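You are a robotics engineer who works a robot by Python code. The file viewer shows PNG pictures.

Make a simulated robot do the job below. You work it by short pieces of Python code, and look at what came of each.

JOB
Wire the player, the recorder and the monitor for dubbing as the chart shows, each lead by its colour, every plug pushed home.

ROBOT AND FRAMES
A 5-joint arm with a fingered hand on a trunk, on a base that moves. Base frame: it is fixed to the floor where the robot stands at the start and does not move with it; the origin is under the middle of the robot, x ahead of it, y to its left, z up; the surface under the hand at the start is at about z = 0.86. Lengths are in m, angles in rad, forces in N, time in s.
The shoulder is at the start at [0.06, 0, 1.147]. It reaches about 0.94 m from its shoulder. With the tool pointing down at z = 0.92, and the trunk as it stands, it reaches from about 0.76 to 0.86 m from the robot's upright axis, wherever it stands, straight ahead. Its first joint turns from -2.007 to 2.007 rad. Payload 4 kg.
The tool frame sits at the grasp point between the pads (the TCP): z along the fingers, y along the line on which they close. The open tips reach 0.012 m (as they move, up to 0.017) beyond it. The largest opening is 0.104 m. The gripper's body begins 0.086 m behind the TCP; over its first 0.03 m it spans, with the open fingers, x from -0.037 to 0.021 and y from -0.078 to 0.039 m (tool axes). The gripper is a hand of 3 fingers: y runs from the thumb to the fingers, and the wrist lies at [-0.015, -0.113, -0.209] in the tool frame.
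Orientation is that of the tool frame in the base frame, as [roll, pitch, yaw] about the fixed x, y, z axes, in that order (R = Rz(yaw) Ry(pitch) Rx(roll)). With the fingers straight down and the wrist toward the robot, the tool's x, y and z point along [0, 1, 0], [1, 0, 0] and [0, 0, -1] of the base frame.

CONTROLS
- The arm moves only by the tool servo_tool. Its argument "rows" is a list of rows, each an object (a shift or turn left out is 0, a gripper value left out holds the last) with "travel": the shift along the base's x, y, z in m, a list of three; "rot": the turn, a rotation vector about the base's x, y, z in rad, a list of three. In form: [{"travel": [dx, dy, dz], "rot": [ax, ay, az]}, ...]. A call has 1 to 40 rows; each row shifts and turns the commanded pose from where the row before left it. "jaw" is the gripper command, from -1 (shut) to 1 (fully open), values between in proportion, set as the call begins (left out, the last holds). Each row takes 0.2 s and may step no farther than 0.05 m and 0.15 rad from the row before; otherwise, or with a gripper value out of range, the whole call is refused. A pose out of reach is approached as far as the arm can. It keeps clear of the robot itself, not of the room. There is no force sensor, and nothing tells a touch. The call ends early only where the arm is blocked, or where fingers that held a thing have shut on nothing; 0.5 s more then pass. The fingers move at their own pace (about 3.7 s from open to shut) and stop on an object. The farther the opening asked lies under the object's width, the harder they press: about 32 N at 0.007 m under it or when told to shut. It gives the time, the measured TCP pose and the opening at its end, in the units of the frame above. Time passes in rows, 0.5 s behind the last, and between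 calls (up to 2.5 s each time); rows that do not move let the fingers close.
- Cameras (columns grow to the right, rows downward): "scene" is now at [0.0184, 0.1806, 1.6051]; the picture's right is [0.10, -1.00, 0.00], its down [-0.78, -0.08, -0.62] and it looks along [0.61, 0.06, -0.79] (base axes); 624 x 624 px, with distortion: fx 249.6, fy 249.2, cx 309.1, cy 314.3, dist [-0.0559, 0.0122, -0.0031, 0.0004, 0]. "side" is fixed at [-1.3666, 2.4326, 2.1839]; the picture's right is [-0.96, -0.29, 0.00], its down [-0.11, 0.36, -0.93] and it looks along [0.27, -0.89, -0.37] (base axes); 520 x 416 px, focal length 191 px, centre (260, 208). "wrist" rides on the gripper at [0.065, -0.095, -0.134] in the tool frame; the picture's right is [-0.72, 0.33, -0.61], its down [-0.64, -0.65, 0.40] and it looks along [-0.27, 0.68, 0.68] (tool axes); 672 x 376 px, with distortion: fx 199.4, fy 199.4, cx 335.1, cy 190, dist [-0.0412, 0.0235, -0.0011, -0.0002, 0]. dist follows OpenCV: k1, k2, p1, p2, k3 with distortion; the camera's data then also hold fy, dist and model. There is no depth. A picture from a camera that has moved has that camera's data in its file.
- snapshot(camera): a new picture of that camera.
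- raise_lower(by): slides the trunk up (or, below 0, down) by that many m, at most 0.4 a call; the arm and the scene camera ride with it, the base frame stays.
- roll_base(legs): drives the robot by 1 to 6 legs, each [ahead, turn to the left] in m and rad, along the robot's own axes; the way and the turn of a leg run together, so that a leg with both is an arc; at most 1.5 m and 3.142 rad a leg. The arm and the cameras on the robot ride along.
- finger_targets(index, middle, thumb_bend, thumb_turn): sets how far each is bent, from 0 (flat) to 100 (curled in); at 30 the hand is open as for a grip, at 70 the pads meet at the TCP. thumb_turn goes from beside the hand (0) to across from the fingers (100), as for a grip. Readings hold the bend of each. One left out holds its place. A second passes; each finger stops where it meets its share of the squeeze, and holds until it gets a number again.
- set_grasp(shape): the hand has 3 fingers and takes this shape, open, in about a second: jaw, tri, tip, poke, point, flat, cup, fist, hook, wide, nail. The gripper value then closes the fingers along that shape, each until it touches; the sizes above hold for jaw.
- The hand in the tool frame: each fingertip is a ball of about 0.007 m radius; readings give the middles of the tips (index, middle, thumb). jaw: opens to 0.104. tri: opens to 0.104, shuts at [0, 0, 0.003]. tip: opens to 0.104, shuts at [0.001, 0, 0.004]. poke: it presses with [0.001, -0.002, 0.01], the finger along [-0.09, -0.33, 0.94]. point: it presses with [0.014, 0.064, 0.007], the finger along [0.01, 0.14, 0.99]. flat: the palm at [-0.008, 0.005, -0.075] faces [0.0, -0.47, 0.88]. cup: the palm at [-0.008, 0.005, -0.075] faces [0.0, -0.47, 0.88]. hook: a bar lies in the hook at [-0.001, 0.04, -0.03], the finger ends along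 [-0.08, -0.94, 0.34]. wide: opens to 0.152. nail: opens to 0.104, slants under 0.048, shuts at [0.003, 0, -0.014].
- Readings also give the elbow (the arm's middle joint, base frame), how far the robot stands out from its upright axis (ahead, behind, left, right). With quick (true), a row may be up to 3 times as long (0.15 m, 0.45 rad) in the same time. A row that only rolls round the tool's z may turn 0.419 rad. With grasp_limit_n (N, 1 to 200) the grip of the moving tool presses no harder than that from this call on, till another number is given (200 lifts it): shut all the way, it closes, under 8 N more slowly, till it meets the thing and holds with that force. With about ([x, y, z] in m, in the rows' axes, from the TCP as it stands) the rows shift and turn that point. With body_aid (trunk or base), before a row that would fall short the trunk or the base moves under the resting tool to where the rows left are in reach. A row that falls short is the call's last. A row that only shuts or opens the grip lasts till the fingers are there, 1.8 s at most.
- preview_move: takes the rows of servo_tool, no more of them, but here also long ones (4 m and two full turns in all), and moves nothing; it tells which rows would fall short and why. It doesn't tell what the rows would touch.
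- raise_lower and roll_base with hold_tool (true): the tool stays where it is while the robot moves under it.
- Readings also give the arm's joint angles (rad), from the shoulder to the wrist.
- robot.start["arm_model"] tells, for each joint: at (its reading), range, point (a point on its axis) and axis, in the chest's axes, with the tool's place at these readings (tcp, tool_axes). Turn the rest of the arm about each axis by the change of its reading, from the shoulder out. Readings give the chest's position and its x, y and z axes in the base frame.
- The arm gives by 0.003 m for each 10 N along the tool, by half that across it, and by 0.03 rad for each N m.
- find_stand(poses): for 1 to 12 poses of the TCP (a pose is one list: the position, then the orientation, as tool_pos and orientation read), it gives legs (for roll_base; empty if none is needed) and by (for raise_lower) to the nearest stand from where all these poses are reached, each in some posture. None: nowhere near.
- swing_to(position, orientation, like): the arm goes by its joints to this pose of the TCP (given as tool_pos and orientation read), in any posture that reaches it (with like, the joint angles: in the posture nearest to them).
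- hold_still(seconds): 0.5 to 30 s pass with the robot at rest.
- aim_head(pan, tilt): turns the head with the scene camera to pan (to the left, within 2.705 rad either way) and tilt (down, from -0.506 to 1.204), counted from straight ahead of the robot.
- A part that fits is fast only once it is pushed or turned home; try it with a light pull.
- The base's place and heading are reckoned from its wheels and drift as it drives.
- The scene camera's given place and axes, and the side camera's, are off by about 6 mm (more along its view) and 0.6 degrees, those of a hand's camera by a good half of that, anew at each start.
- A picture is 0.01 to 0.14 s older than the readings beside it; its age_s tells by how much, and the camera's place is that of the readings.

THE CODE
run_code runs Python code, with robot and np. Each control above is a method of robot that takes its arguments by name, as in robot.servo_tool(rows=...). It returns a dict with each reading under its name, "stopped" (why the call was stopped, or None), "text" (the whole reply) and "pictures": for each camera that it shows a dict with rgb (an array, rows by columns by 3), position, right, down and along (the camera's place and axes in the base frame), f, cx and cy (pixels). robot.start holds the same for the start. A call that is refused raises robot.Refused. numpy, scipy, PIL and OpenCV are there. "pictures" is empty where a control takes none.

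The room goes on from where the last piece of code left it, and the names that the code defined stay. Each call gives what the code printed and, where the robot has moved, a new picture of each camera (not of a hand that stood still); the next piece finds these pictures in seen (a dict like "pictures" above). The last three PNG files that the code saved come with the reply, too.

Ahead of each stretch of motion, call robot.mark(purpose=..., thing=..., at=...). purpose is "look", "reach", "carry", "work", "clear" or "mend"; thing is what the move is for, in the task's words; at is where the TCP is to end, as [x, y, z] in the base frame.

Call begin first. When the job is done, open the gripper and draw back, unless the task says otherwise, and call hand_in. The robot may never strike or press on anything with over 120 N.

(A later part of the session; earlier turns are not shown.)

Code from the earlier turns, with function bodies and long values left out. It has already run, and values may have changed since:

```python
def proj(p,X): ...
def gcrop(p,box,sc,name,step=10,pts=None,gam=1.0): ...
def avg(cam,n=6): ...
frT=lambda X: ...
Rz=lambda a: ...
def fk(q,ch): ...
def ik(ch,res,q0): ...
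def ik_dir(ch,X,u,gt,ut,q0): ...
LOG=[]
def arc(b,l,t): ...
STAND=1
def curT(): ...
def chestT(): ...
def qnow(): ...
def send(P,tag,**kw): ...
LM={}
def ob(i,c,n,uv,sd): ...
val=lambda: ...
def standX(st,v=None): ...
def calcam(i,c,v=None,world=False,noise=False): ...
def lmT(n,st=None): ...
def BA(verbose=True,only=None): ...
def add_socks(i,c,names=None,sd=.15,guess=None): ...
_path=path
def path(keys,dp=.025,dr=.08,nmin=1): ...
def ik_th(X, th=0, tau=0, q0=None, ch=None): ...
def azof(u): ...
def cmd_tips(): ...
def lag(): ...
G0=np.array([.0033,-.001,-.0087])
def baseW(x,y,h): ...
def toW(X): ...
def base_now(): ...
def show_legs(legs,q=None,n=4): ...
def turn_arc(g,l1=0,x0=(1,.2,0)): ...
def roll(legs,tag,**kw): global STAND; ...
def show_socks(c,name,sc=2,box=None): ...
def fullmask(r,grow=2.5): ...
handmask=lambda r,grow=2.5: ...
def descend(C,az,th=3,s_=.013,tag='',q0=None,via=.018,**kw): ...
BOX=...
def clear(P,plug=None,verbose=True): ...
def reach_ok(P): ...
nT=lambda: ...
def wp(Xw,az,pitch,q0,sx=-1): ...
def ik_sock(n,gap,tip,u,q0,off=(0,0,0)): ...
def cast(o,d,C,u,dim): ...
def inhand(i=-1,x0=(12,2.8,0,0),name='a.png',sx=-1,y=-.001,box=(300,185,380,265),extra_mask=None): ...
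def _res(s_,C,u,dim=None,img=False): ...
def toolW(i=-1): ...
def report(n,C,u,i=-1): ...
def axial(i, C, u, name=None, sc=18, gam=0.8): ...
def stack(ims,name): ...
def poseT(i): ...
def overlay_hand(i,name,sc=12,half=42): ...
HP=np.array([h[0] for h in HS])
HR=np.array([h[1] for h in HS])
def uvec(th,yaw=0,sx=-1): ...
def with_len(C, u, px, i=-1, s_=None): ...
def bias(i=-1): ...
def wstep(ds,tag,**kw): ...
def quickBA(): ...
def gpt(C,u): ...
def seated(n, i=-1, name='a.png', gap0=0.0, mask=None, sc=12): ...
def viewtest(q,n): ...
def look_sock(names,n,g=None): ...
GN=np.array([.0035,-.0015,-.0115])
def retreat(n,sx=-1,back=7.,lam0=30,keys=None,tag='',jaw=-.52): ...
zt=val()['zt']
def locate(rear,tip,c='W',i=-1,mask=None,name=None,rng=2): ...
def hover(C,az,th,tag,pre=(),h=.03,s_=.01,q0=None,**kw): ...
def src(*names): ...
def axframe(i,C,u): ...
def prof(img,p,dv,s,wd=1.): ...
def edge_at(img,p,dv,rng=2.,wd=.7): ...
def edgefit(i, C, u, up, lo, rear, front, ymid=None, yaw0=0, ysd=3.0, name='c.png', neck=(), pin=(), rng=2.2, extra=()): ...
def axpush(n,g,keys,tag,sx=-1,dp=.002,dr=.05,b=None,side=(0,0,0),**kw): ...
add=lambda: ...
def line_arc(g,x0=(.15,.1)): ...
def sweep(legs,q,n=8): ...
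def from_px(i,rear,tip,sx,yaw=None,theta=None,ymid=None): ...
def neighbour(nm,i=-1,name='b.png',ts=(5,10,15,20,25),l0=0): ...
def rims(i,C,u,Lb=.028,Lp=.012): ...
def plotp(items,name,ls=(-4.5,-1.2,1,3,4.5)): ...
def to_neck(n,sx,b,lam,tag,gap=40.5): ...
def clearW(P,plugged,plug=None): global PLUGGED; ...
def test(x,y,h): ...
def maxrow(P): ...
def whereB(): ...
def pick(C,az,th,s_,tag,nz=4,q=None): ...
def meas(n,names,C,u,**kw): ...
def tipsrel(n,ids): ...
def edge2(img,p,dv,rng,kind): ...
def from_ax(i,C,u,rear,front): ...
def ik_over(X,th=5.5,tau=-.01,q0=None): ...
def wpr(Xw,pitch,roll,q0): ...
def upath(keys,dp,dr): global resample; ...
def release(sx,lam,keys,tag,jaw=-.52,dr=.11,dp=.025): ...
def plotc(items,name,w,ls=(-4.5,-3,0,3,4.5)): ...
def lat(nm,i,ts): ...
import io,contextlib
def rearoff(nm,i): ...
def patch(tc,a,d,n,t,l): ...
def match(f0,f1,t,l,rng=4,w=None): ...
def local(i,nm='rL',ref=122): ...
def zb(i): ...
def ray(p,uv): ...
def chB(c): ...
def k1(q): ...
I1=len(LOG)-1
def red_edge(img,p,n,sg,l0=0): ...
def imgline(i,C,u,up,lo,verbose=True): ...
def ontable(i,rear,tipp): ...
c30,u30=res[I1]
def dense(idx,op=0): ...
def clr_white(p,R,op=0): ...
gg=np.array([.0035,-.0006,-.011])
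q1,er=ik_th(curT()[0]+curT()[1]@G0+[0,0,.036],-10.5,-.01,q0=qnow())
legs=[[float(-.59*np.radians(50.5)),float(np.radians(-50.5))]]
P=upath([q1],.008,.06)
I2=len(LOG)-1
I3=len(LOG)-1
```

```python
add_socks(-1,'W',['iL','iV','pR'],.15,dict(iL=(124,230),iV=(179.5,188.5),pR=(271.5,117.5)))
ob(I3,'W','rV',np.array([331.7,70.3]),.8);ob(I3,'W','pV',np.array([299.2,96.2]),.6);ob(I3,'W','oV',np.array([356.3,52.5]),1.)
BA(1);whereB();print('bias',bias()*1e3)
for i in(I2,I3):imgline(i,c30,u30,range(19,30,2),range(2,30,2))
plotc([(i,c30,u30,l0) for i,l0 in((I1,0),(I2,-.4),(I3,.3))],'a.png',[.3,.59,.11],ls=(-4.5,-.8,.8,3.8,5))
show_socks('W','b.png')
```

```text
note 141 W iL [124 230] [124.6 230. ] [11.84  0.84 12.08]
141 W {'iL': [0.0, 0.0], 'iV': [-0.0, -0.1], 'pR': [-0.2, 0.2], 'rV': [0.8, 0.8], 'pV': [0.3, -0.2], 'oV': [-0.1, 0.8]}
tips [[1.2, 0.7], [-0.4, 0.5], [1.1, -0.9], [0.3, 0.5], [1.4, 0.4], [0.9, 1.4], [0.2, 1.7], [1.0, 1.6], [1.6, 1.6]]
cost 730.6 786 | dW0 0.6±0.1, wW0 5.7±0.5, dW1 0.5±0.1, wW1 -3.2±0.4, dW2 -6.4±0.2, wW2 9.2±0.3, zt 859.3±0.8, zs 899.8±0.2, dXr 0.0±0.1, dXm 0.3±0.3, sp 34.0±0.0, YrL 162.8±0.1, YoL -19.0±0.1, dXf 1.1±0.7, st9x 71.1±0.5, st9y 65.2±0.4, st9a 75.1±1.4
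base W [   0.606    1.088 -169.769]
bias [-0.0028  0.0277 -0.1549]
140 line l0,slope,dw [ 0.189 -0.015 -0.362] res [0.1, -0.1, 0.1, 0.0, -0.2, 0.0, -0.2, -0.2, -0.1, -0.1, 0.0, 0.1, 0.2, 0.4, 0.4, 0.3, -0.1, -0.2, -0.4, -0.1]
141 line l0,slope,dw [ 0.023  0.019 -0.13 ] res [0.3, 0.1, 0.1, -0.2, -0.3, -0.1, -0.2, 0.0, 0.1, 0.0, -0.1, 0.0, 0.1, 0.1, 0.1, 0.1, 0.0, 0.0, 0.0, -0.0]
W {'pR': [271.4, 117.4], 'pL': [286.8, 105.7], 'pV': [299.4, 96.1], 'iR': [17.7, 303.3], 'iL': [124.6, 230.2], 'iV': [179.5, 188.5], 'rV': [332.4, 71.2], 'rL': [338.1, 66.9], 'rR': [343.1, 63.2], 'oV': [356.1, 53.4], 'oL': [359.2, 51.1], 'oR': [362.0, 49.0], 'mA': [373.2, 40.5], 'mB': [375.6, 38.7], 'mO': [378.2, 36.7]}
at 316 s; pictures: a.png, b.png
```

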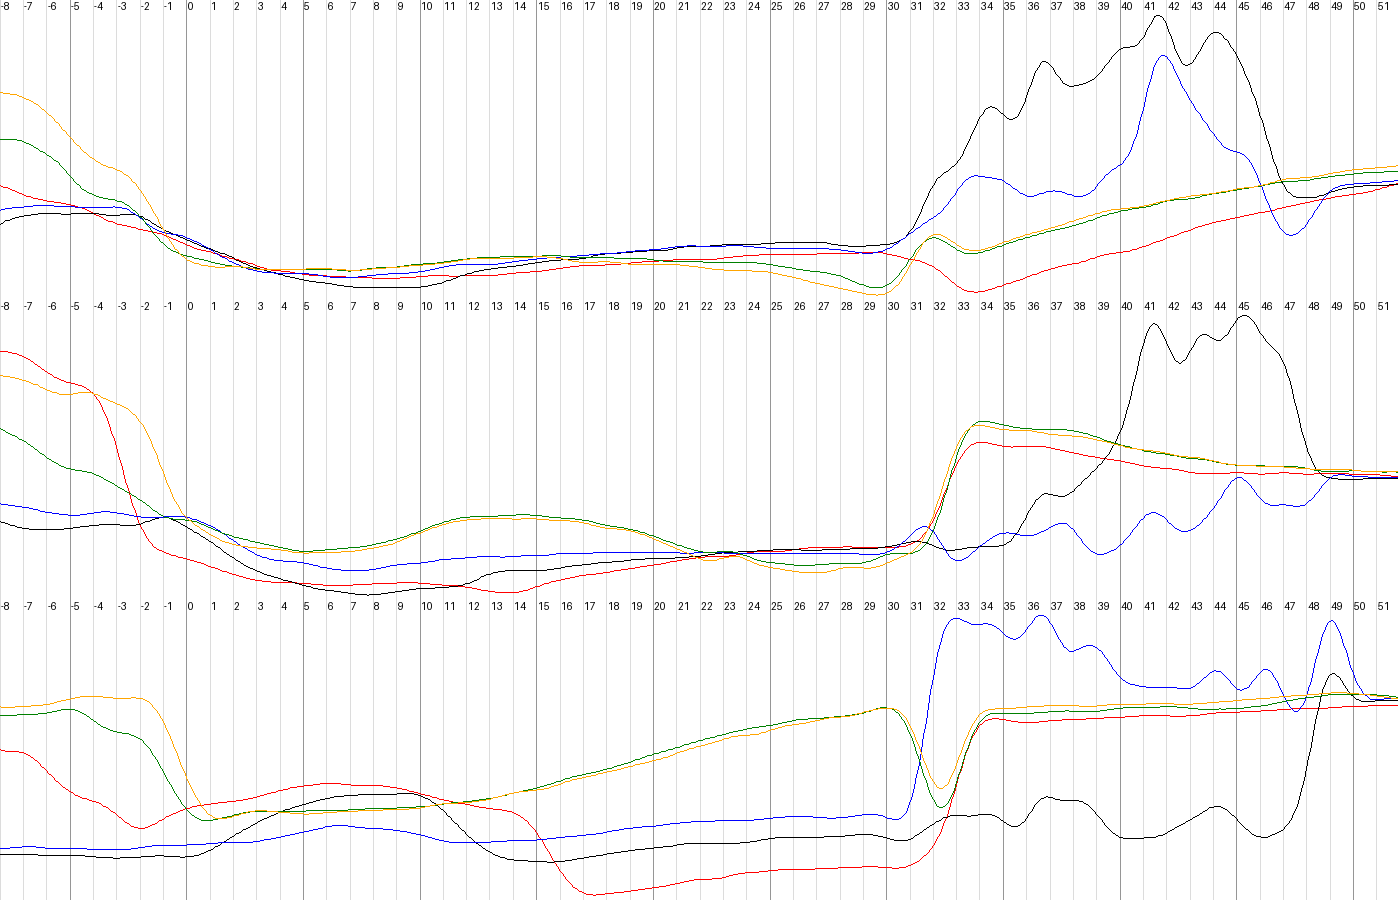

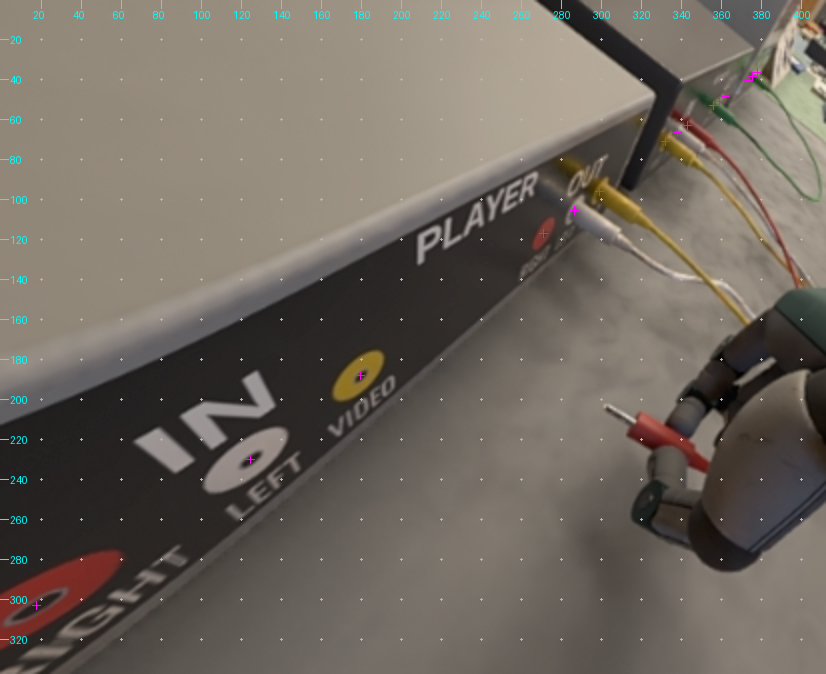

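```python
def reline(i,C,u,dt,l0,sl):
    # same distances from the camera, new line in the picture
    tc,a,d,n=axframe(i,C,u);o=tc['position'];T=C+u*.04;tl=(proj(tc,T)-a)@d
    w=np.cross(u,C-o);w/=np.linalg.norm(w);w*=np.sign((proj(tc,C+w*.001)-a)@n)
    k0=.001/((proj(tc,C+w*.001)-a)@n);k1=.001/((proj(tc,T+w*.001)-proj(tc,T))@n)
    C2=C+w*k0*l0;T2=T+w*k1*(l0+sl*tl);u2=(T2-C2)/np.linalg.norm(T2-C2);return C2+u2*dt/1.13e3,u2
c31,u31=reline(I3,c30,u30,.5,.05,.014);print(c31,u31,gpt(c31,u31));tip=c31+u31*.04
def ik_tp(X,pt,u,tau,pitch,q0):
    q,er=ik(chestT(),lambda p,R:np.r_[p+R@pt-X,.3*(R[2,1]+np.sin(np.radians(tau))),.3*((R@u)[2]-np.sin(np.radians(pitch)))],q0);assert er<1e-4,er;return q
def info(q,u,op=0):
    p,R=fk(q,chestT());X=toW(p+HP@R.T);dpl=(np.linalg.norm(X-np.clip(X,*BOX['player']),axis=1)-HR);ax=np.degrees(np.arcsin(R.T@nT()))
    print('  q',np.degrees(q).round(0),'tau',round(-np.degrees(np.arcsin(R[2,1]))),'plug yaw',round(azof(R@u)-azof(nT()),1),'pitch',round(np.degrees(np.arcsin((R@u)[2])),1),'lam,yaw',ax[[2,1]].round(1),'white',clr_white(p,R,op),'player',round(dpl.min()*1e3),dpl.argmin(),'cam',round(dpl[10]*1e3),((X[10]-LM['pR'](val()))*1e3).round(),'table',round((X[:,2]-HR-zt).min()*1e3))
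for tau in(0,-6,-12):
    for pit in(0,3,6):info(ik_tp(lmT('pR')+nT()*.002,tip,u31,tau,pit,qnow()),u31)
print('push');
for tau,pit in((-12,5),(-14,8),(-16,10)):info(ik_tp(lmT('pR')-nT()*.02,gg,u31,tau,pit,qnow()),u31,.008)
print('press')
for tau,pit in((-12,10),(-14,14),(-14,18),(-20,18)):info(ik_tp(lmT('pR')-nT()*.035,GN,u31,tau,pit,qnow()),u31,.008)
```

```text
[-0.0049  0.0001 -0.0126] [ 0.9836 -0.0353  0.1769] [ 0.0035 -0.0002 -0.0111]
  q [-97.  58.  74.  11.  17.] tau 0 plug yaw 6.0 pitch 0.0 lam,yaw [10.2  4. ] white -0.1 player 18 3 cam 59 [  4.  99. 140.] table 36
  q [-97.  57.  75.   8.  21.] tau 0 plug yaw 2.3 pitch 3.0 lam,yaw [13.2  0.3] white 0.8 player 21 1 cam 59 [  3.  99. 141.] table 34
  q [-97.  57.  77.   6.  26.] tau 0 plug yaw -1.2 pitch 6.0 lam,yaw [16.2 -3.3] white 2.1 player 21 8 cam 59 [  2.  99. 140.] table 32
  q [-97.  57.  79.   1.  15.] tau -6 plug yaw 7.3 pitch 0.0 lam,yaw [10.9  5.3] white 1.8 player 18 2 cam 48 [ -0. 113. 129.] table 35
  q [-97.  56.  80.  -1.  19.] tau -6 plug yaw 4.3 pitch 3.0 lam,yaw [13.6  1.9] white 2.1 player 21 1 cam 48 [ -1. 113. 129.] table 33
  q [-97.  56.  81.  -3.  23.] tau -6 plug yaw 1.3 pitch 6.0 lam,yaw [16.3 -1.3] white 2.7 player 22 8 cam 48 [ -2. 113. 129.] table 31
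  q [-97.  56.  83.  -9.  14.] tau -12 plug yaw 8.3 pitch 0.0 lam,yaw [11.9  6.1] white 4.0 player 18 2 cam 36 [ -4. 126. 117.] table 34
  q [-97.  56.  84. -11.  17.] tau -12 plug yaw 5.8 pitch 3.0 lam,yaw [14.3  3. ] white 3.8 player 20 1 cam 36 [ -4. 126. 117.] table 32
  q [-97.  56.  85. -13.  21.] tau -12 plug yaw 3.4 pitch 6.0 lam,yaw [16.8 -0. ] white 4.0 player 22 1 cam 36 [ -5. 126. 117.] table 30
push
  q [-98.  56.  84. -12.  20.] tau -12 plug yaw 4.9 pitch 5.0 lam,yaw [16.1  1.7] white 3.3 player 12 1 cam 39 [  3. 128. 120.] table 34
  q [-98.  56.  86. -16.  23.] tau -14 plug yaw 3.2 pitch 8.0 lam,yaw [18.7 -0.9] white 4.1 player 13 0 cam 35 [  0. 131. 116.] table 33
  q [-98.  56.  88. -21.  25.] tau -16 plug yaw 2.6 pitch 10.0 lam,yaw [20.5 -2.4] white 4.9 player 13 8 cam 31 [ -1. 135. 112.] table 32
press
  q [-96.  56.  87. -15.  26.] tau -12 plug yaw -0.1 pitch 10.0 lam,yaw [19.9 -4.3] white 5.0 player 27 8 cam 41 [-12. 125. 121.] table 33
  q [-96.  56.  89. -21.  30.] tau -14 plug yaw -1.9 pitch 14.0 lam,yaw [23.1 -7.4] white 6.0 player 25 8 cam 38 [-15. 129. 117.] table 33
  q [-96.  56.  90. -24.  34.] tau -14 plug yaw -4.2 pitch 18.0 lam,yaw [ 26.1 -10.7] white 6.3 player 24 8 cam 38 [-17. 130. 117.] table 32
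  q [-96.  57.  92. -33.  32.] tau -20 plug yaw -1.1 pitch 18.0 lam,yaw [26.3 -9.6] white 8.3 player 25 8 cam 26 [-20. 142. 103.] table 29
at 316 s; pictures: none, as the robot has not moved
```

```python
qa=ik_tp(lmT(LM['pR'](val())+[-.03,.014,.001]),tip,u31,-7,4,qnow());qb=ik_tp(lmT('pR')-nT()*.011,tip,u31,-8,5,qa);info(qb,u31)
P=path([qa,qb],dp=.014,dr=.06);print(len(P),maxrow(P));cl=clear(P,plug=1);print([clr_white(*x) for x in P]);assert cl>.002 and reach_ok(P)
send(P,'r1 carry');print(lag());LOG[-1]['W']=avg('wrist',12);I4=len(LOG)-1
report('pR',c31,u31);imgline(I4,c31,u31,range(19,30,2),range(2,30,2))
stack([axial(i,c31,u31,gam=.6) for i in(I3,I4)],'a.png')
cam=calcam(-1,'W',None,True,True);gcrop(cam,(270,130,390,260),9,'b.png',10,gam=.6,pts=proj(cam,np.array([LM['pR'](val())+.0097*np.array([0,np.cos(t),np.sin(t)]) for t in np.linspace(0,6.28,9)]+[LM[n_](val())-[x_,0,0] for n_ in('pL','pV') for x_ in(0,.028)])))
```

```text
q [-96.  56.  84.  -6.  21.] tau -8 plug yaw 2.0 pitch 5.0 lam,yaw [15.4 -0.8] white 5.9 player 35 8 cam 46 [-14. 117. 125.] table 32
10 (np.float64(0.016096055147585445), np.float64(0.026459089261481883))
clear {'player': (14, 9, 23), 'table': (31, 9, 7), 'pL': (6, 9, 1), 'pV': (35, 9, 2)}
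[np.float64(93.2), np.float64(87.6), np.float64(80.1), np.float64(70.0), np.float64(57.3), np.float64(43.1), np.float64(29.5), np.float64(18.5), np.float64(10.9), np.float64(5.9)]
r1 carry t 318.8 stop None tcp [0.5781, 0.5308, 0.8857] w 0.0058 tips [[0.0045, 0.0091, -0.0145], [-0.0092, -0.0021, -0.0583], [0.0027, -0.0135, -0.0151]] bend [75.0, 100.0, 50.0, 100.0] q [-95.9  55.4  83.6  -6.3  21.2] base [0.2566, 1.1678, -2.736] chz 1.1478
  n 9 T [0.7085 0.3353 0.8858] err mm [-1.66  0.09  0.12] deg [-0.25 -0.03  0.15]
[-1.98  0.53  0.31]
tip - socket mm [-12.68   0.11   0.13] yaw 2.1 pitch 5.0 | by readings [-12.68   0.11   0.13]
142 line l0,slope,dw [-0.067  0.031 -0.469] res [-0.0, -0.3, -0.5, -0.6, 0.6, 0.8, -0.1, 0.1, 0.1, 0.1, 0.0, 0.1, 0.2, 0.1, 0.1, -0.2, -0.1, -0.1, -0.1, -0.1]
141 model length px 32.11 a [343.7615 228.434 ] d [-0.8578 -0.5141]
142 model length px 32.11 a [343.7615 228.434 ] d [-0.8578 -0.5141]
at 319 s; pictures: scene, wrist, side, a.png, b.png
```

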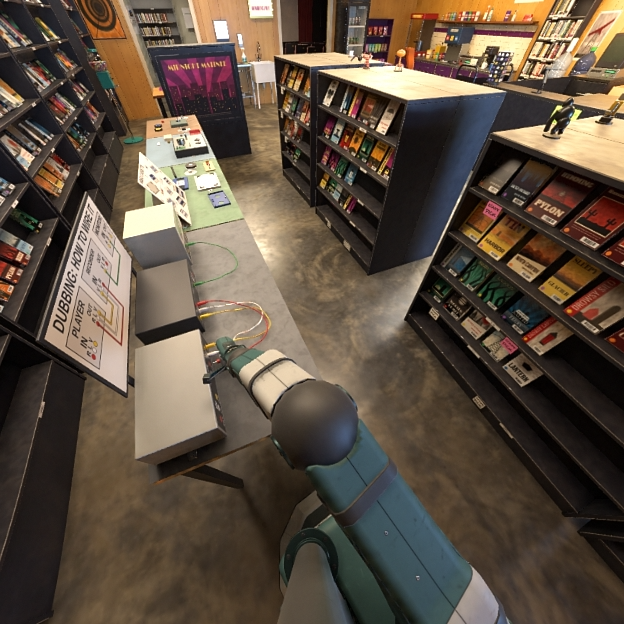

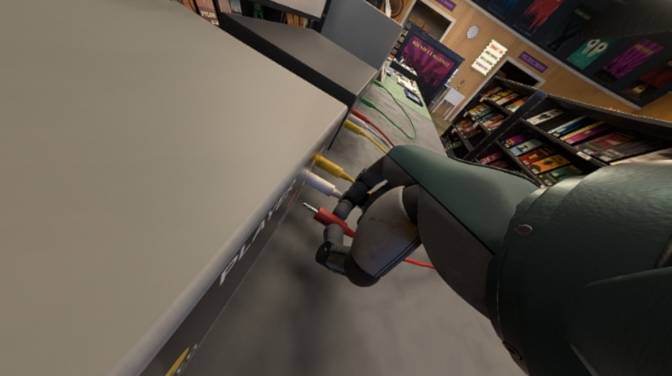

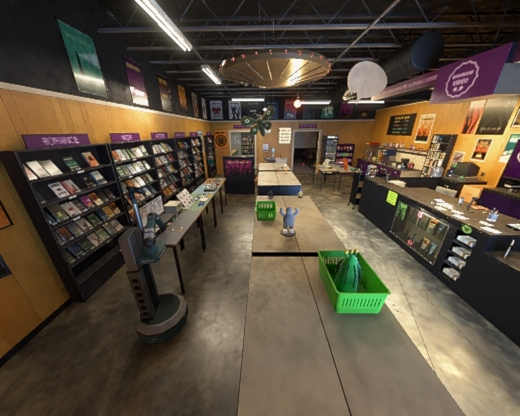

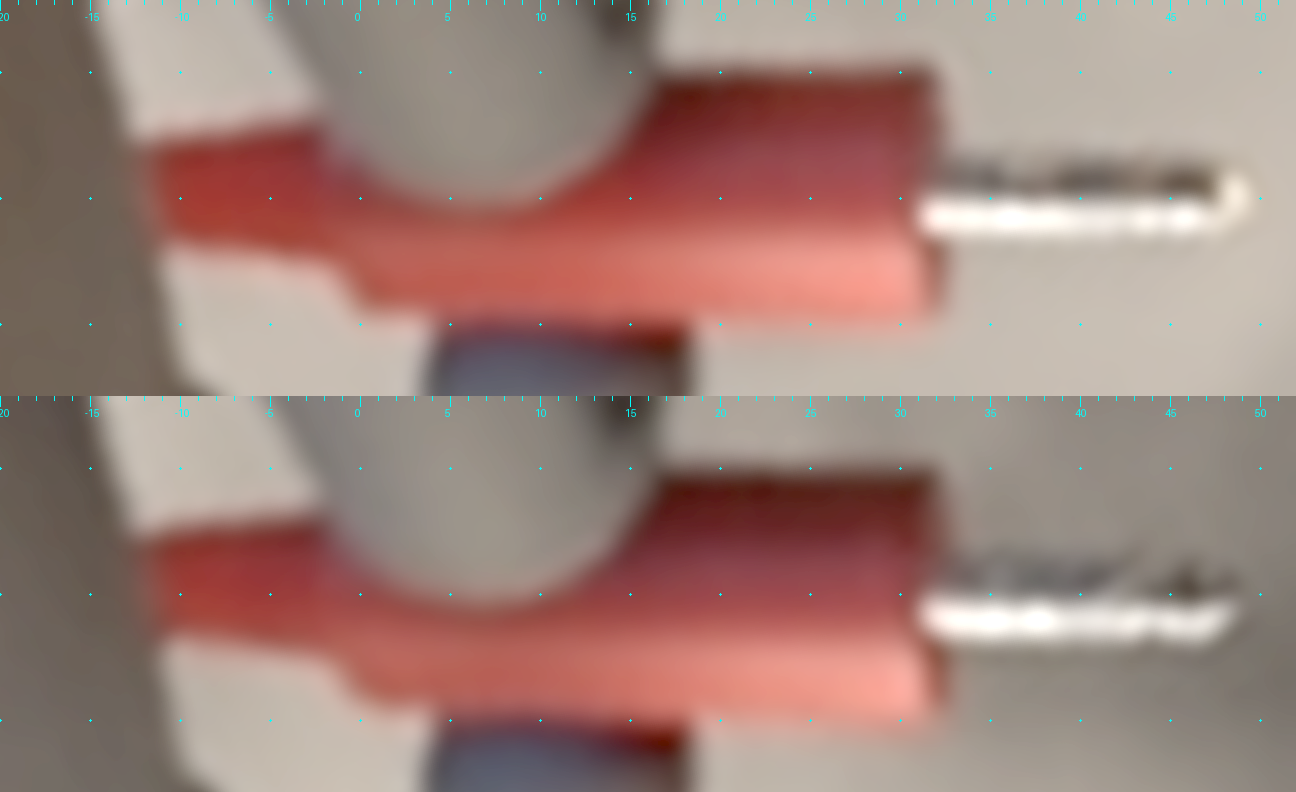

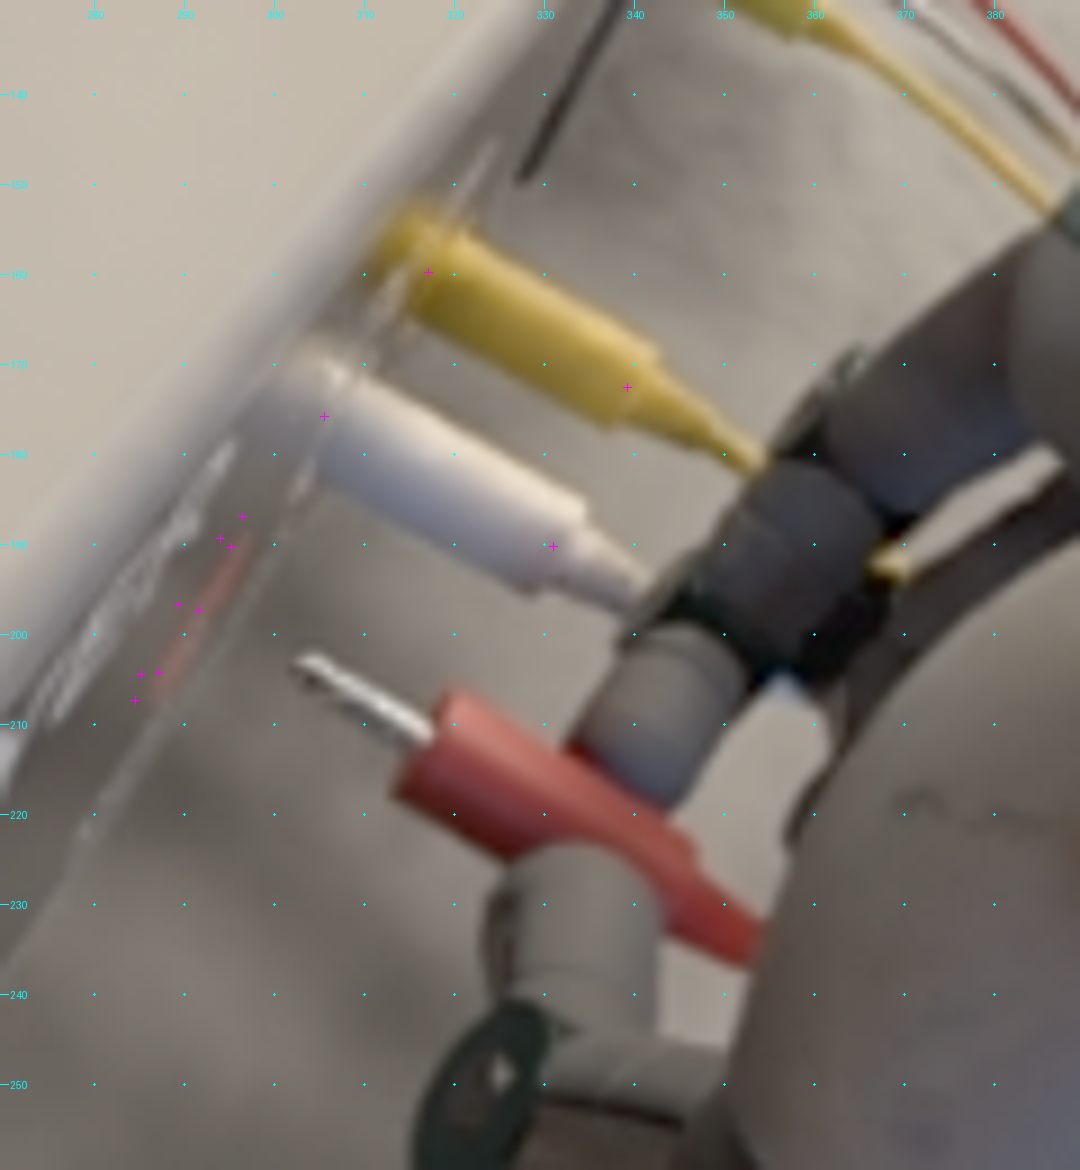

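```python
def ringoff(i,nm,w):
    cam=calcam(i,'W',None,True,True);S_=LM[nm](val());a=proj(cam,S_);e=np.cross([1,0,0],S_-cam['position']);e/=np.linalg.norm(e);e*=np.sign(e[2])
    n=proj(cam,S_+e*.001)-a;k=np.linalg.norm(n);n/=k;d=proj(cam,S_+[.001,0,0])-a;kd=np.linalg.norm(d);d/=kd
    t=np.arange(-5,5.1,.25);l=np.arange(-17,17.1,.25)*k/1.15;A=patch(cam,a,d,n,t,l)@w;A=np.clip(A-np.median(A)-.25*(A.max()-np.median(A)),0,None)
    pl=A.sum(1);m=l[pl>pl.max()*.3];return ((A.sum(0)@t)/A.sum()/kd).round(2),((pl@l)/pl.sum()/k).round(2),((m[0]+m[-1])/2/k).round(2),e.round(2)
def handfix(i,names=('pL','pV','rV','oV'),ts=(3,6,9,12)):
    with contextlib.redirect_stdout(io.StringIO()):o=[lat(nm,i,ts if nm[0]=='p' else(2,4,6)) for nm in names]
    for nm,x in zip(names,o):print(nm,'off px',round(x[0],2),'per mm y,z',np.round(x[1],2),'=> mm across',round(x[0]/np.linalg.norm(x[1]),2),'dw',round(x[2],2))
    stack([x[4] for x in o],'c.png');return o
o=handfix(I4)
print('pR ring seen - model: along X, across (mean, ends), across dir',ringoff(I4,'pR',np.array([1,-.5,-.5])))
print('I3',ringoff(I3,'pR',np.array([1,-.5,-.5])));handfix(I3,ts=(3,6,9));handfix(I4)
tc,a,d,n=axframe(I4,c31,u31);s=np.arange(-4,4,.05)
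for i in(I3,I4):print([(t,round(float(s[np.argmax(prof(LOG[i]['W']['rgb'],a+d*t,n,s,.5).sum(1))]),2)) for t in(33,36,39,42,45)],imgline(i,c31,u31,range(19,30,2),range(2,30,2),False).round(3))
print(match(axframe(I3,c31,u31),axframe(I4,c31,u31),np.arange(-9,3,.5),np.arange(0,9,.5),rng=2),match(axframe(I3,c31,u31),axframe(I4,c31,u31),np.arange(20,35,.5),np.arange(-9,9,.5),rng=2,w=np.array([1,-.5,-.5])))
```

```text
pL off px -0.21 per mm y,z [ 0.65 -0.8 ] => mm across -0.21 dw 0.2
pV off px -0.06 per mm y,z [ 0.5  -0.76] => mm across -0.07 dw -0.02
rV off px 0.27 per mm y,z [ 0.23 -0.59] => mm across 0.43 dw 0.15
oV off px -0.4 per mm y,z [ 0.11 -0.45] => mm across -0.87 dw -1.35
pR ring seen - model: along X, across (mean, ends), across dir (np.float64(-1.4), np.float64(-0.33), np.float64(-0.43), array([-0.  , -0.72,  0.69]))
I3 (np.float64(0.26), np.float64(-0.11), np.float64(0.0), array([-0.  , -0.62,  0.78]))
pL off px -0.08 per mm y,z [ 0.48 -0.72] => mm across -0.09 dw 0.05
pV off px -0.0 per mm y,z [ 0.39 -0.69] => mm across -0.0 dw 0.0
rV off px -0.03 per mm y,z [ 0.21 -0.58] => mm across -0.04 dw 0.35
oV off px -0.83 per mm y,z [ 0.11 -0.46] => mm across -1.73 dw -1.55
pL off px -0.21 per mm y,z [ 0.65 -0.8 ] => mm across -0.21 dw 0.2
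pV off px -0.06 per mm y,z [ 0.5  -0.76] => mm across -0.07 dw -0.02
rV off px 0.27 per mm y,z [ 0.23 -0.59] => mm across 0.43 dw 0.15
oV off px -0.4 per mm y,z [ 0.11 -0.45] => mm across -0.87 dw -1.35
[(33, 1.05), (36, 1.1), (39, 1.2), (42, 1.2), (45, 1.15)] [-0.03   0.004 -0.115]
[(33, 1.4), (36, 1.5), (39, 1.5), (42, 1.55), (45, 1.55)] [-0.067  0.031 -0.469]
(array([ 0.1616, -0.1238]), np.float64(0.004254399123731489)) (array([0.4473, 0.4257]), np.float64(0.007815359988458281))
at 319 s; pictures: c.png
```

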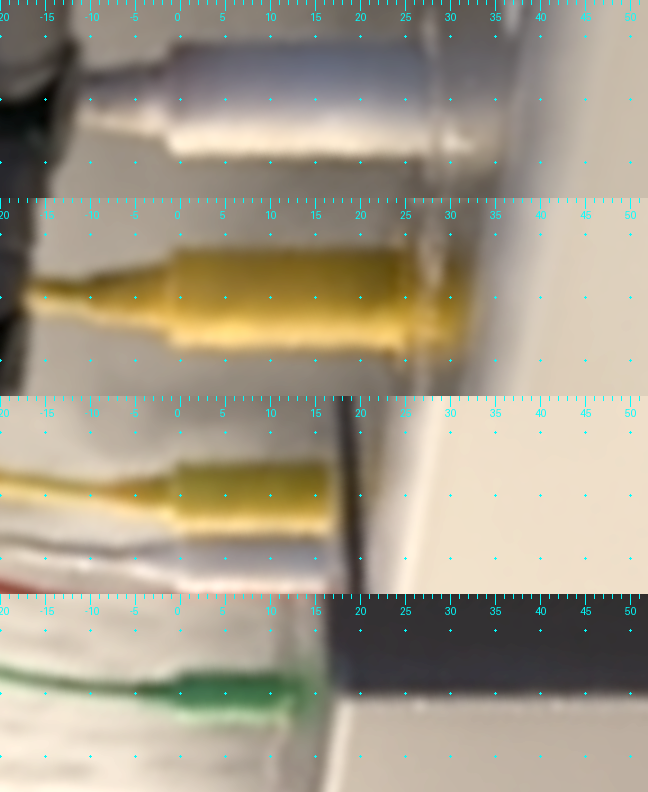

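```python
c32,u32=reline(I4,c31,u31,.1,-.1,.013);tip=c32+u32*.04
WT=lambda v:standX(STAND)[0].T@np.array(v,float)*1e-3
qb=ik_tp(lmT('pR')+WT([-3.6,.1,-.35]),tip,u32,-8,5.3,qnow());info(qb,u32)
P=_path([qb],.004,.03,tip,3);assert reach_ok(P)
send(P,'r1 near');print(lag());LOG[-1]['W']=avg('wrist',10);I5=len(LOG)-1
d_=report('pR',c32,u32);handfix(I5,('pL','pV','rV'),ts=(3,6,9));print(ringoff(I5,'pR',np.array([1,-.5,-.5])))
def local2(i,nm='pV',ref=I4):
    f0,f1=rearoff(nm,ref),rearoff(nm,i);x,c_=match(f0,f1,np.arange(-3,8,.5),np.arange(-8,8,.5));J=np.array(f1[4]);return (x[0]/J[0,0]+1.4).round(2),(-x[1]/np.linalg.norm(J[1:,1])+.3).round(2),round(c_,3)
print('hand bias along X, across',local2(I5),local2(I5,'pL'),'tip across by readings',d_@[0,-.72,.69]*1e3)
stack([axial(i,c32,u32,gam=.6) for i in(I4,I5)],'a.png')
def view(name='b.png'):
    cam=calcam(-1,'W',None,True,True);gcrop(cam,(280,150,380,250),10,name,10,gam=.6,pts=proj(cam,np.array([LM['pR'](val())+.0097*np.array([0,np.cos(t),np.sin(t)]) for t in np.linspace(0,6.28,9)]+[LM[n_](val())-[x_,0,0] for n_ in('pL','pV') for x_ in(0,.028)])))
view()
```

```text
q [-96.  56.  83.  -6.  21.] tau -8 plug yaw 2.2 pitch 5.3 lam,yaw [15.3 -0. ] white 4.5 player 27 1 cam 44 [ -7. 118. 125.] table 31
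r1 near t 319.7 stop None tcp [0.5864, 0.5347, 0.8857] w 0.0057 tips [[0.0039, 0.008, -0.0143], [-0.0092, -0.0021, -0.0583], [0.0027, -0.0135, -0.0151]] bend [75.0, 100.0, 50.0, 100.0] q [-96.6  55.9  82.8  -5.9  21.5] base [0.2566, 1.1678, -2.736] chz 1.1478
  n 3 T [0.7183 0.3357 0.8857] err mm [0.86 0.98 0.54] deg [-0.13 -0.45 -0.22]
[-1.18  1.67  0.66]
tip - socket mm [-2.93  1.04  0.44] yaw 2.0 pitch 5.8 | by readings [-2.93  1.04  0.44]
pL off px -0.05 per mm y,z [ 0.64 -0.79] => mm across -0.05 dw 0.1
pV off px 0.15 per mm y,z [ 0.5  -0.75] => mm across 0.17 dw 0.05
rV off px 0.4 per mm y,z [ 0.23 -0.59] => mm across 0.63 dw 0.25
(np.float64(0.4), np.float64(-0.32), np.float64(-0.87), array([-0.  , -0.72,  0.69]))
hand bias along X, across (np.float64(0.28), np.float64(-0.07), np.float64(0.02)) (np.float64(-1.04), np.float64(-0.01), np.float64(0.037)) tip across by readings -0.44884594267203265
142 model length px 32.12 a [343.6275 228.469 ] d [-0.851  -0.5252]
143 model length px 32.12 a [343.6275 228.469 ] d [-0.851  -0.5252]
at 320 s; pictures: scene, wrist, side, c.png, a.png, b.png
```

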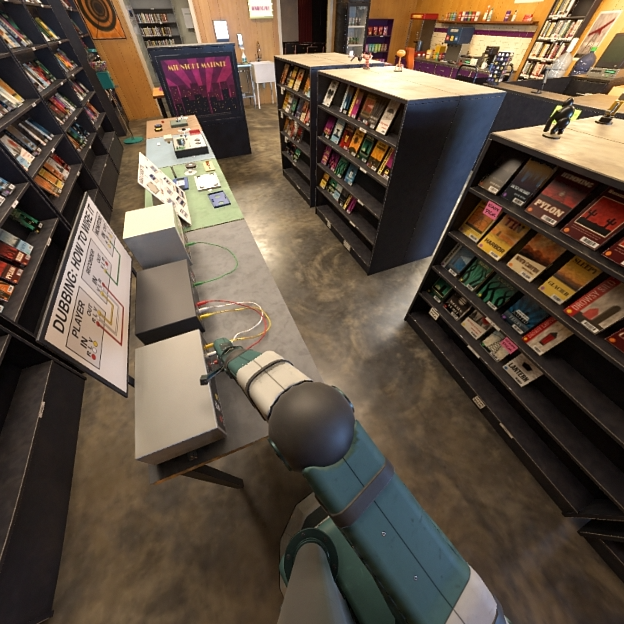

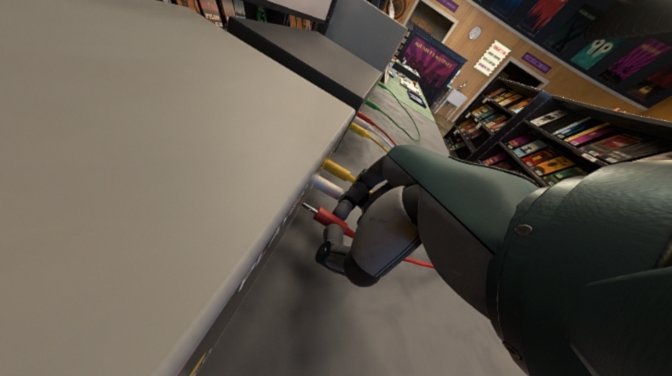

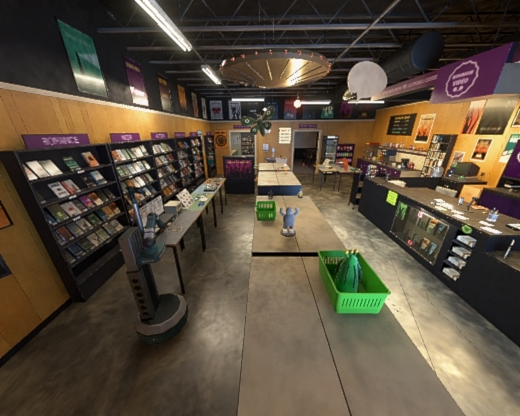

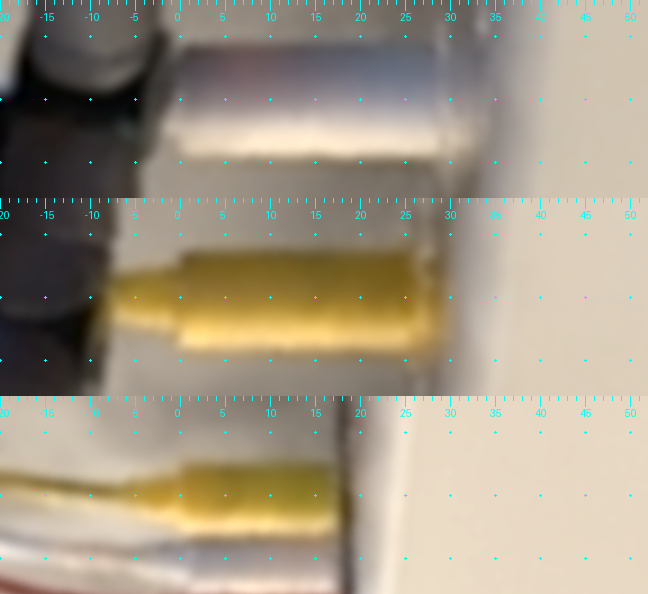

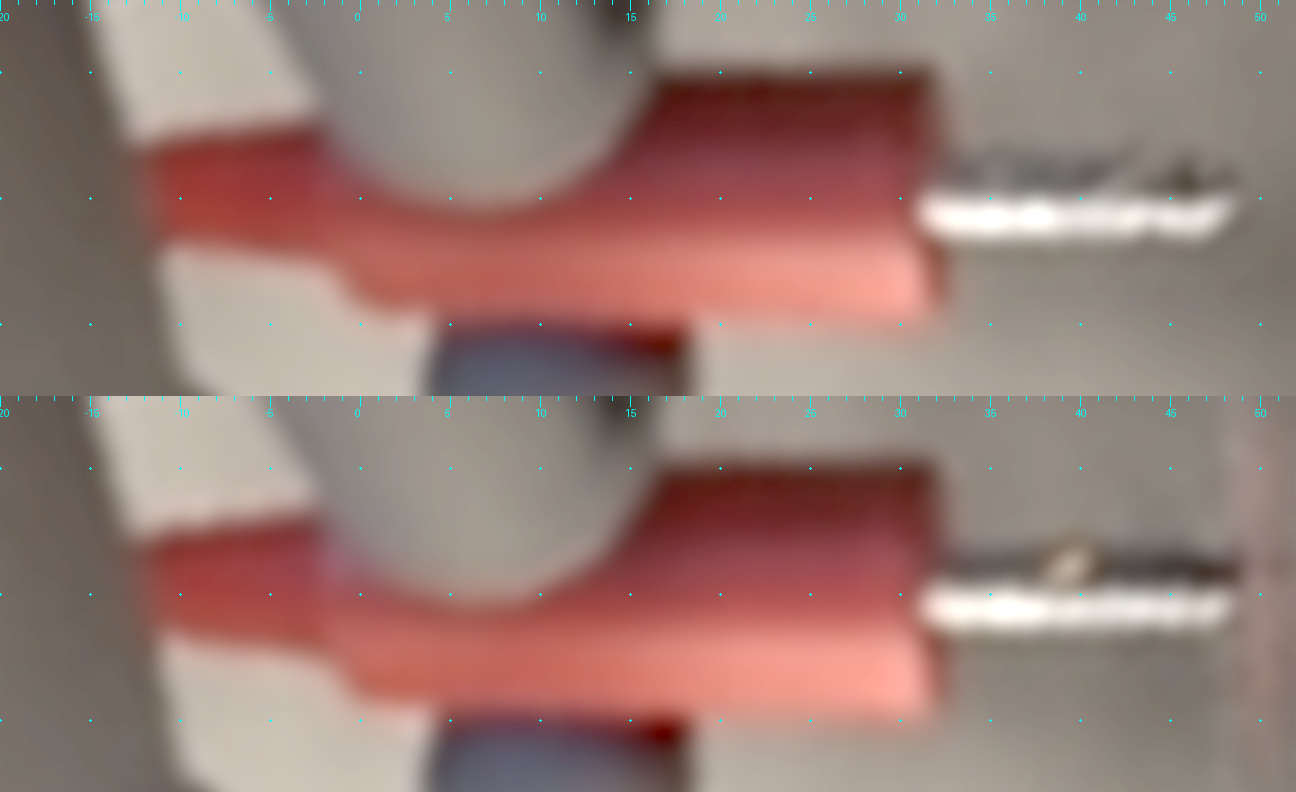

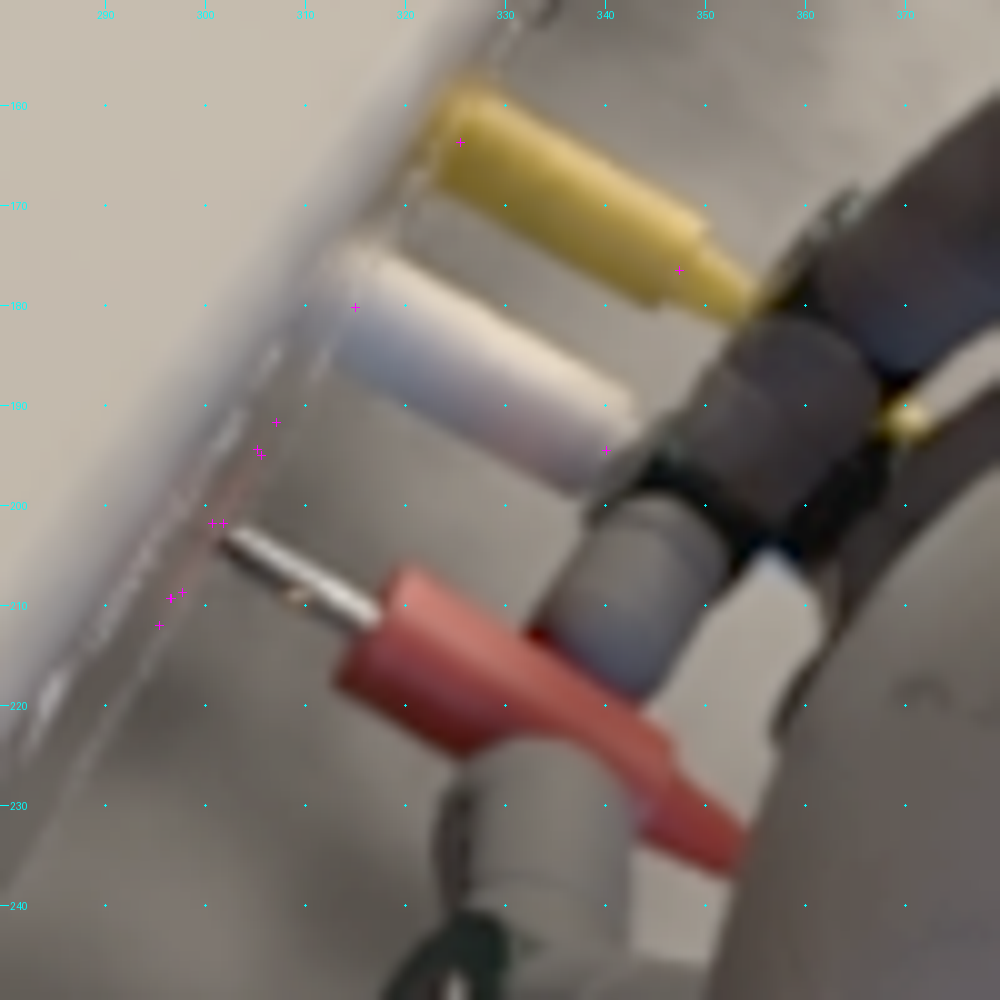

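```python
p,R=curT();robot.mark(purpose='work',thing='push the red plug home in the player OUT R socket',at=frT(p+nT()*.015).tolist())
wstep([[0,-1.1,-.1],[.8,0,0],[1.7,0,0],[2,0,0],[1.7,0,0]],'r1 start');print(lag());I6=len(LOG)-1
d_=report('pR',c32,u32);print('hand bias along X, across',local2(I6),'tip across by readings',d_@[0,-.72,.69]*1e3)
print('held shift',match(axframe(I5,c32,u32),axframe(-1,c32,u32),np.arange(-4,3,.5),np.arange(2,9,.5),rng=6))
stack([axial(i,c32,u32,gam=.6) for i in(I5,I6)],'a.png');view()
```

```text
r1 start t 320.8 stop None tcp [0.5877, 0.5345, 0.8858] w 0.0056 tips [[0.0039, 0.008, -0.0143], [-0.0092, -0.0021, -0.0583], [0.0027, -0.0135, -0.0151]] bend [75.0, 100.0, 50.0, 100.0] q [-96.8  56.1  81.8  -4.7  21.4] base [0.2565, 1.1678, -2.736] chz 1.1473
  T [0.7219 0.3342 0.8858] moved mm [ 3.57 -1.5   0.11] deg [0.56 0.14 0.27]
[-3.73  1.53  0.91]
tip - socket mm [ 0.78 -0.17  0.47] yaw 2.2 pitch 5.6 | by readings [ 0.78 -0.17  0.47]
hand bias along X, across (np.float64(-0.42), np.float64(-0.34), np.float64(0.02)) tip across by readings 0.4504105485692911
held shift (array([-0.1813, -0.451 ]), np.float64(0.0061141042358164865))
143 model length px 32.12 a [343.6275 228.469 ] d [-0.851  -0.5252]
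144 model length px 32.12 a [343.6275 228.469 ] d [-0.851  -0.5252]
at 321 s; pictures: scene, wrist, side, a.png, b.png
```

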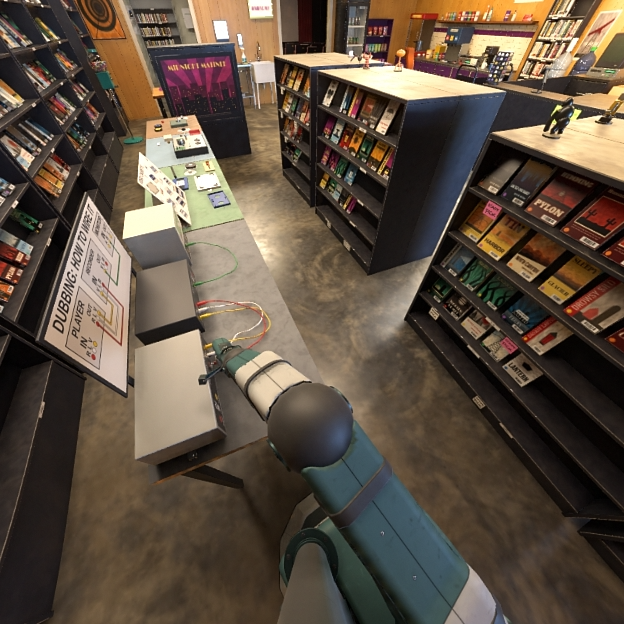

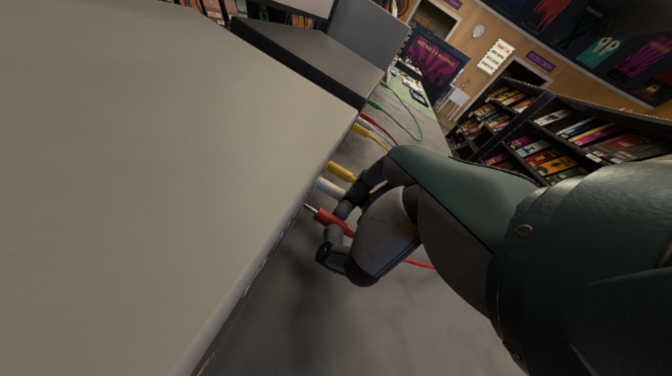

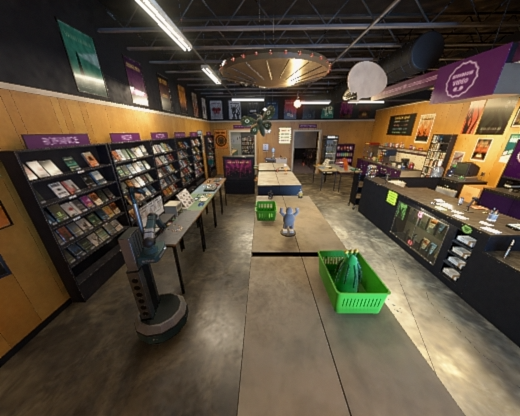

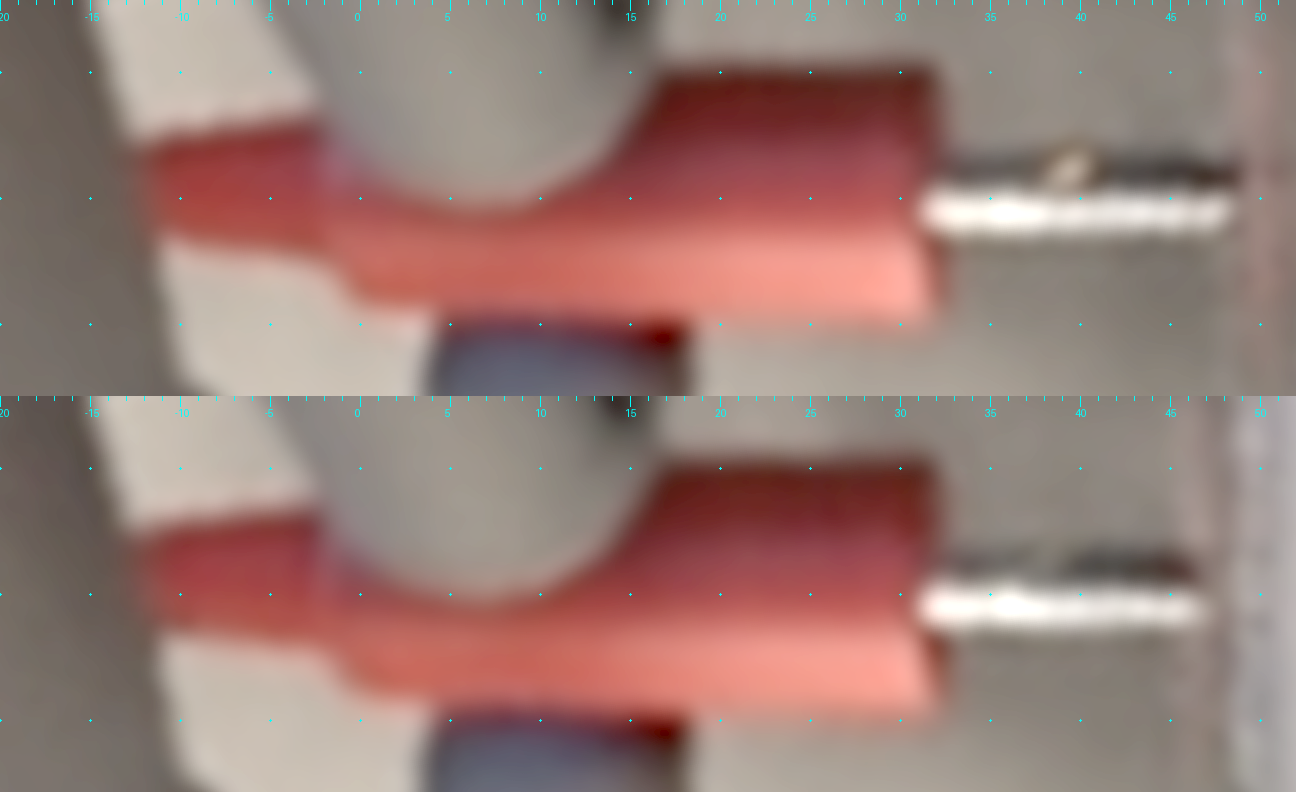

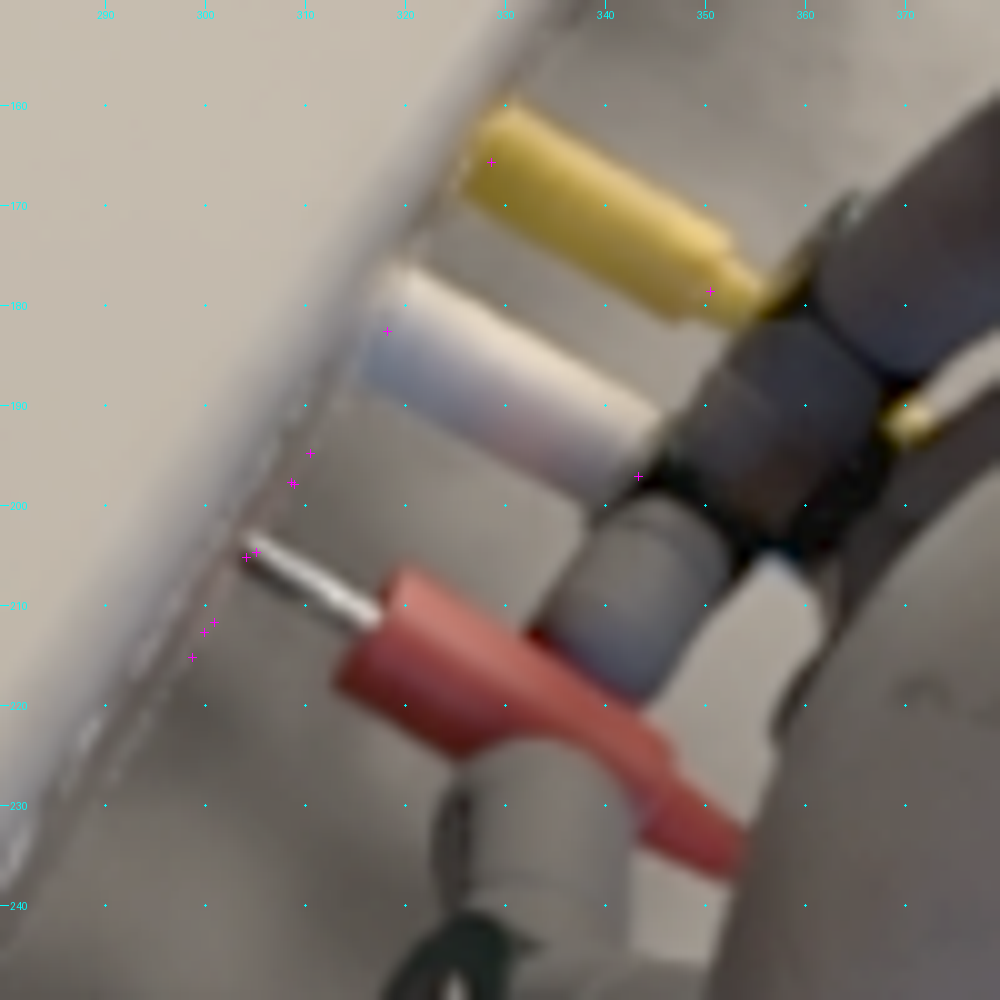

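```python
g=gpt(c32,u32);p,R=toolW();print('grip now',((p+R@g-LM['pR'](val()))*1e3).round(2))
Q=[qnow()]
for v,tau,pit in(([-28,-.6,-1.5],-13,8),([-25,-.2,-.4],-17,11),([-18.5,-.2,-.2],-18,13)):Q.append(ik_tp(lmT('pR')+WT(v),g,u32,tau,pit,Q[-1]));info(Q[-1],u32)
P=_path(Q[1:],.002,.04,g,1);print(len(P),maxrow(P));assert clear(P)>.0015 and reach_ok(P)
send(P,'r1 push',jaw=-1,grasp_limit_n=10);print(lag());p,R=toolW();print('grip now',((p+R@g-LM['pR'](val()))*1e3).round(2))
seated('pR',gap0=6.);view()
```

```text
grip now [-30.63  -1.38  -2.61]
  q [-97.  56.  86. -15.  23.] tau -13 plug yaw 2.3 pitch 8.0 lam,yaw [18.1 -1. ] white 6.2 player 21 8 cam 36 [ -6. 129. 117.] table 32
  q [-97.  56.  89. -23.  25.] tau -17 plug yaw 1.9 pitch 11.0 lam,yaw [20.8 -2.9] white 8.5 player 18 8 cam 29 [ -6. 137. 110.] table 31
  q [-98.  57.  89. -25.  27.] tau -18 plug yaw 1.7 pitch 13.0 lam,yaw [22.6 -4. ] white 8.8 player 11 8 cam 27 [ -2. 139. 108.] table 30
11 (np.float64(0.0023375626499120084), np.float64(0.04837040739545644))
clear {'player': (11, 10, 8), 'table': (30, 10, 8), 'pL': (3, 0, 1), 'pV': (32, 0, 2)}
r1 push t 323.3 stop None tcp [0.6029, 0.5365, 0.8884] w 0.0058 tips [[0.0031, 0.0077, -0.014], [-0.0092, -0.0021, -0.0583], [0.0011, -0.0125, -0.0158]] bend [75.0, 100.0, 50.0, 100.0] q [-97.7  57.   88.6 -24.9  26.7] base [0.2565, 1.1678, -2.736] chz 1.1473
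  n 10 T [0.7354 0.3323 0.8884] err mm [ 0.06  0.07 -0.31] deg [-0.07 -0.08  0.15]
[-3.41  1.91  0.42]
grip now [-18.47  -0.12  -0.52]
pR gap mm, side mm, tilt deg [ 4.57 -1.79  1.02] rms 13.3
at 323 s; pictures: scene, wrist, side, a.png, b.png
```

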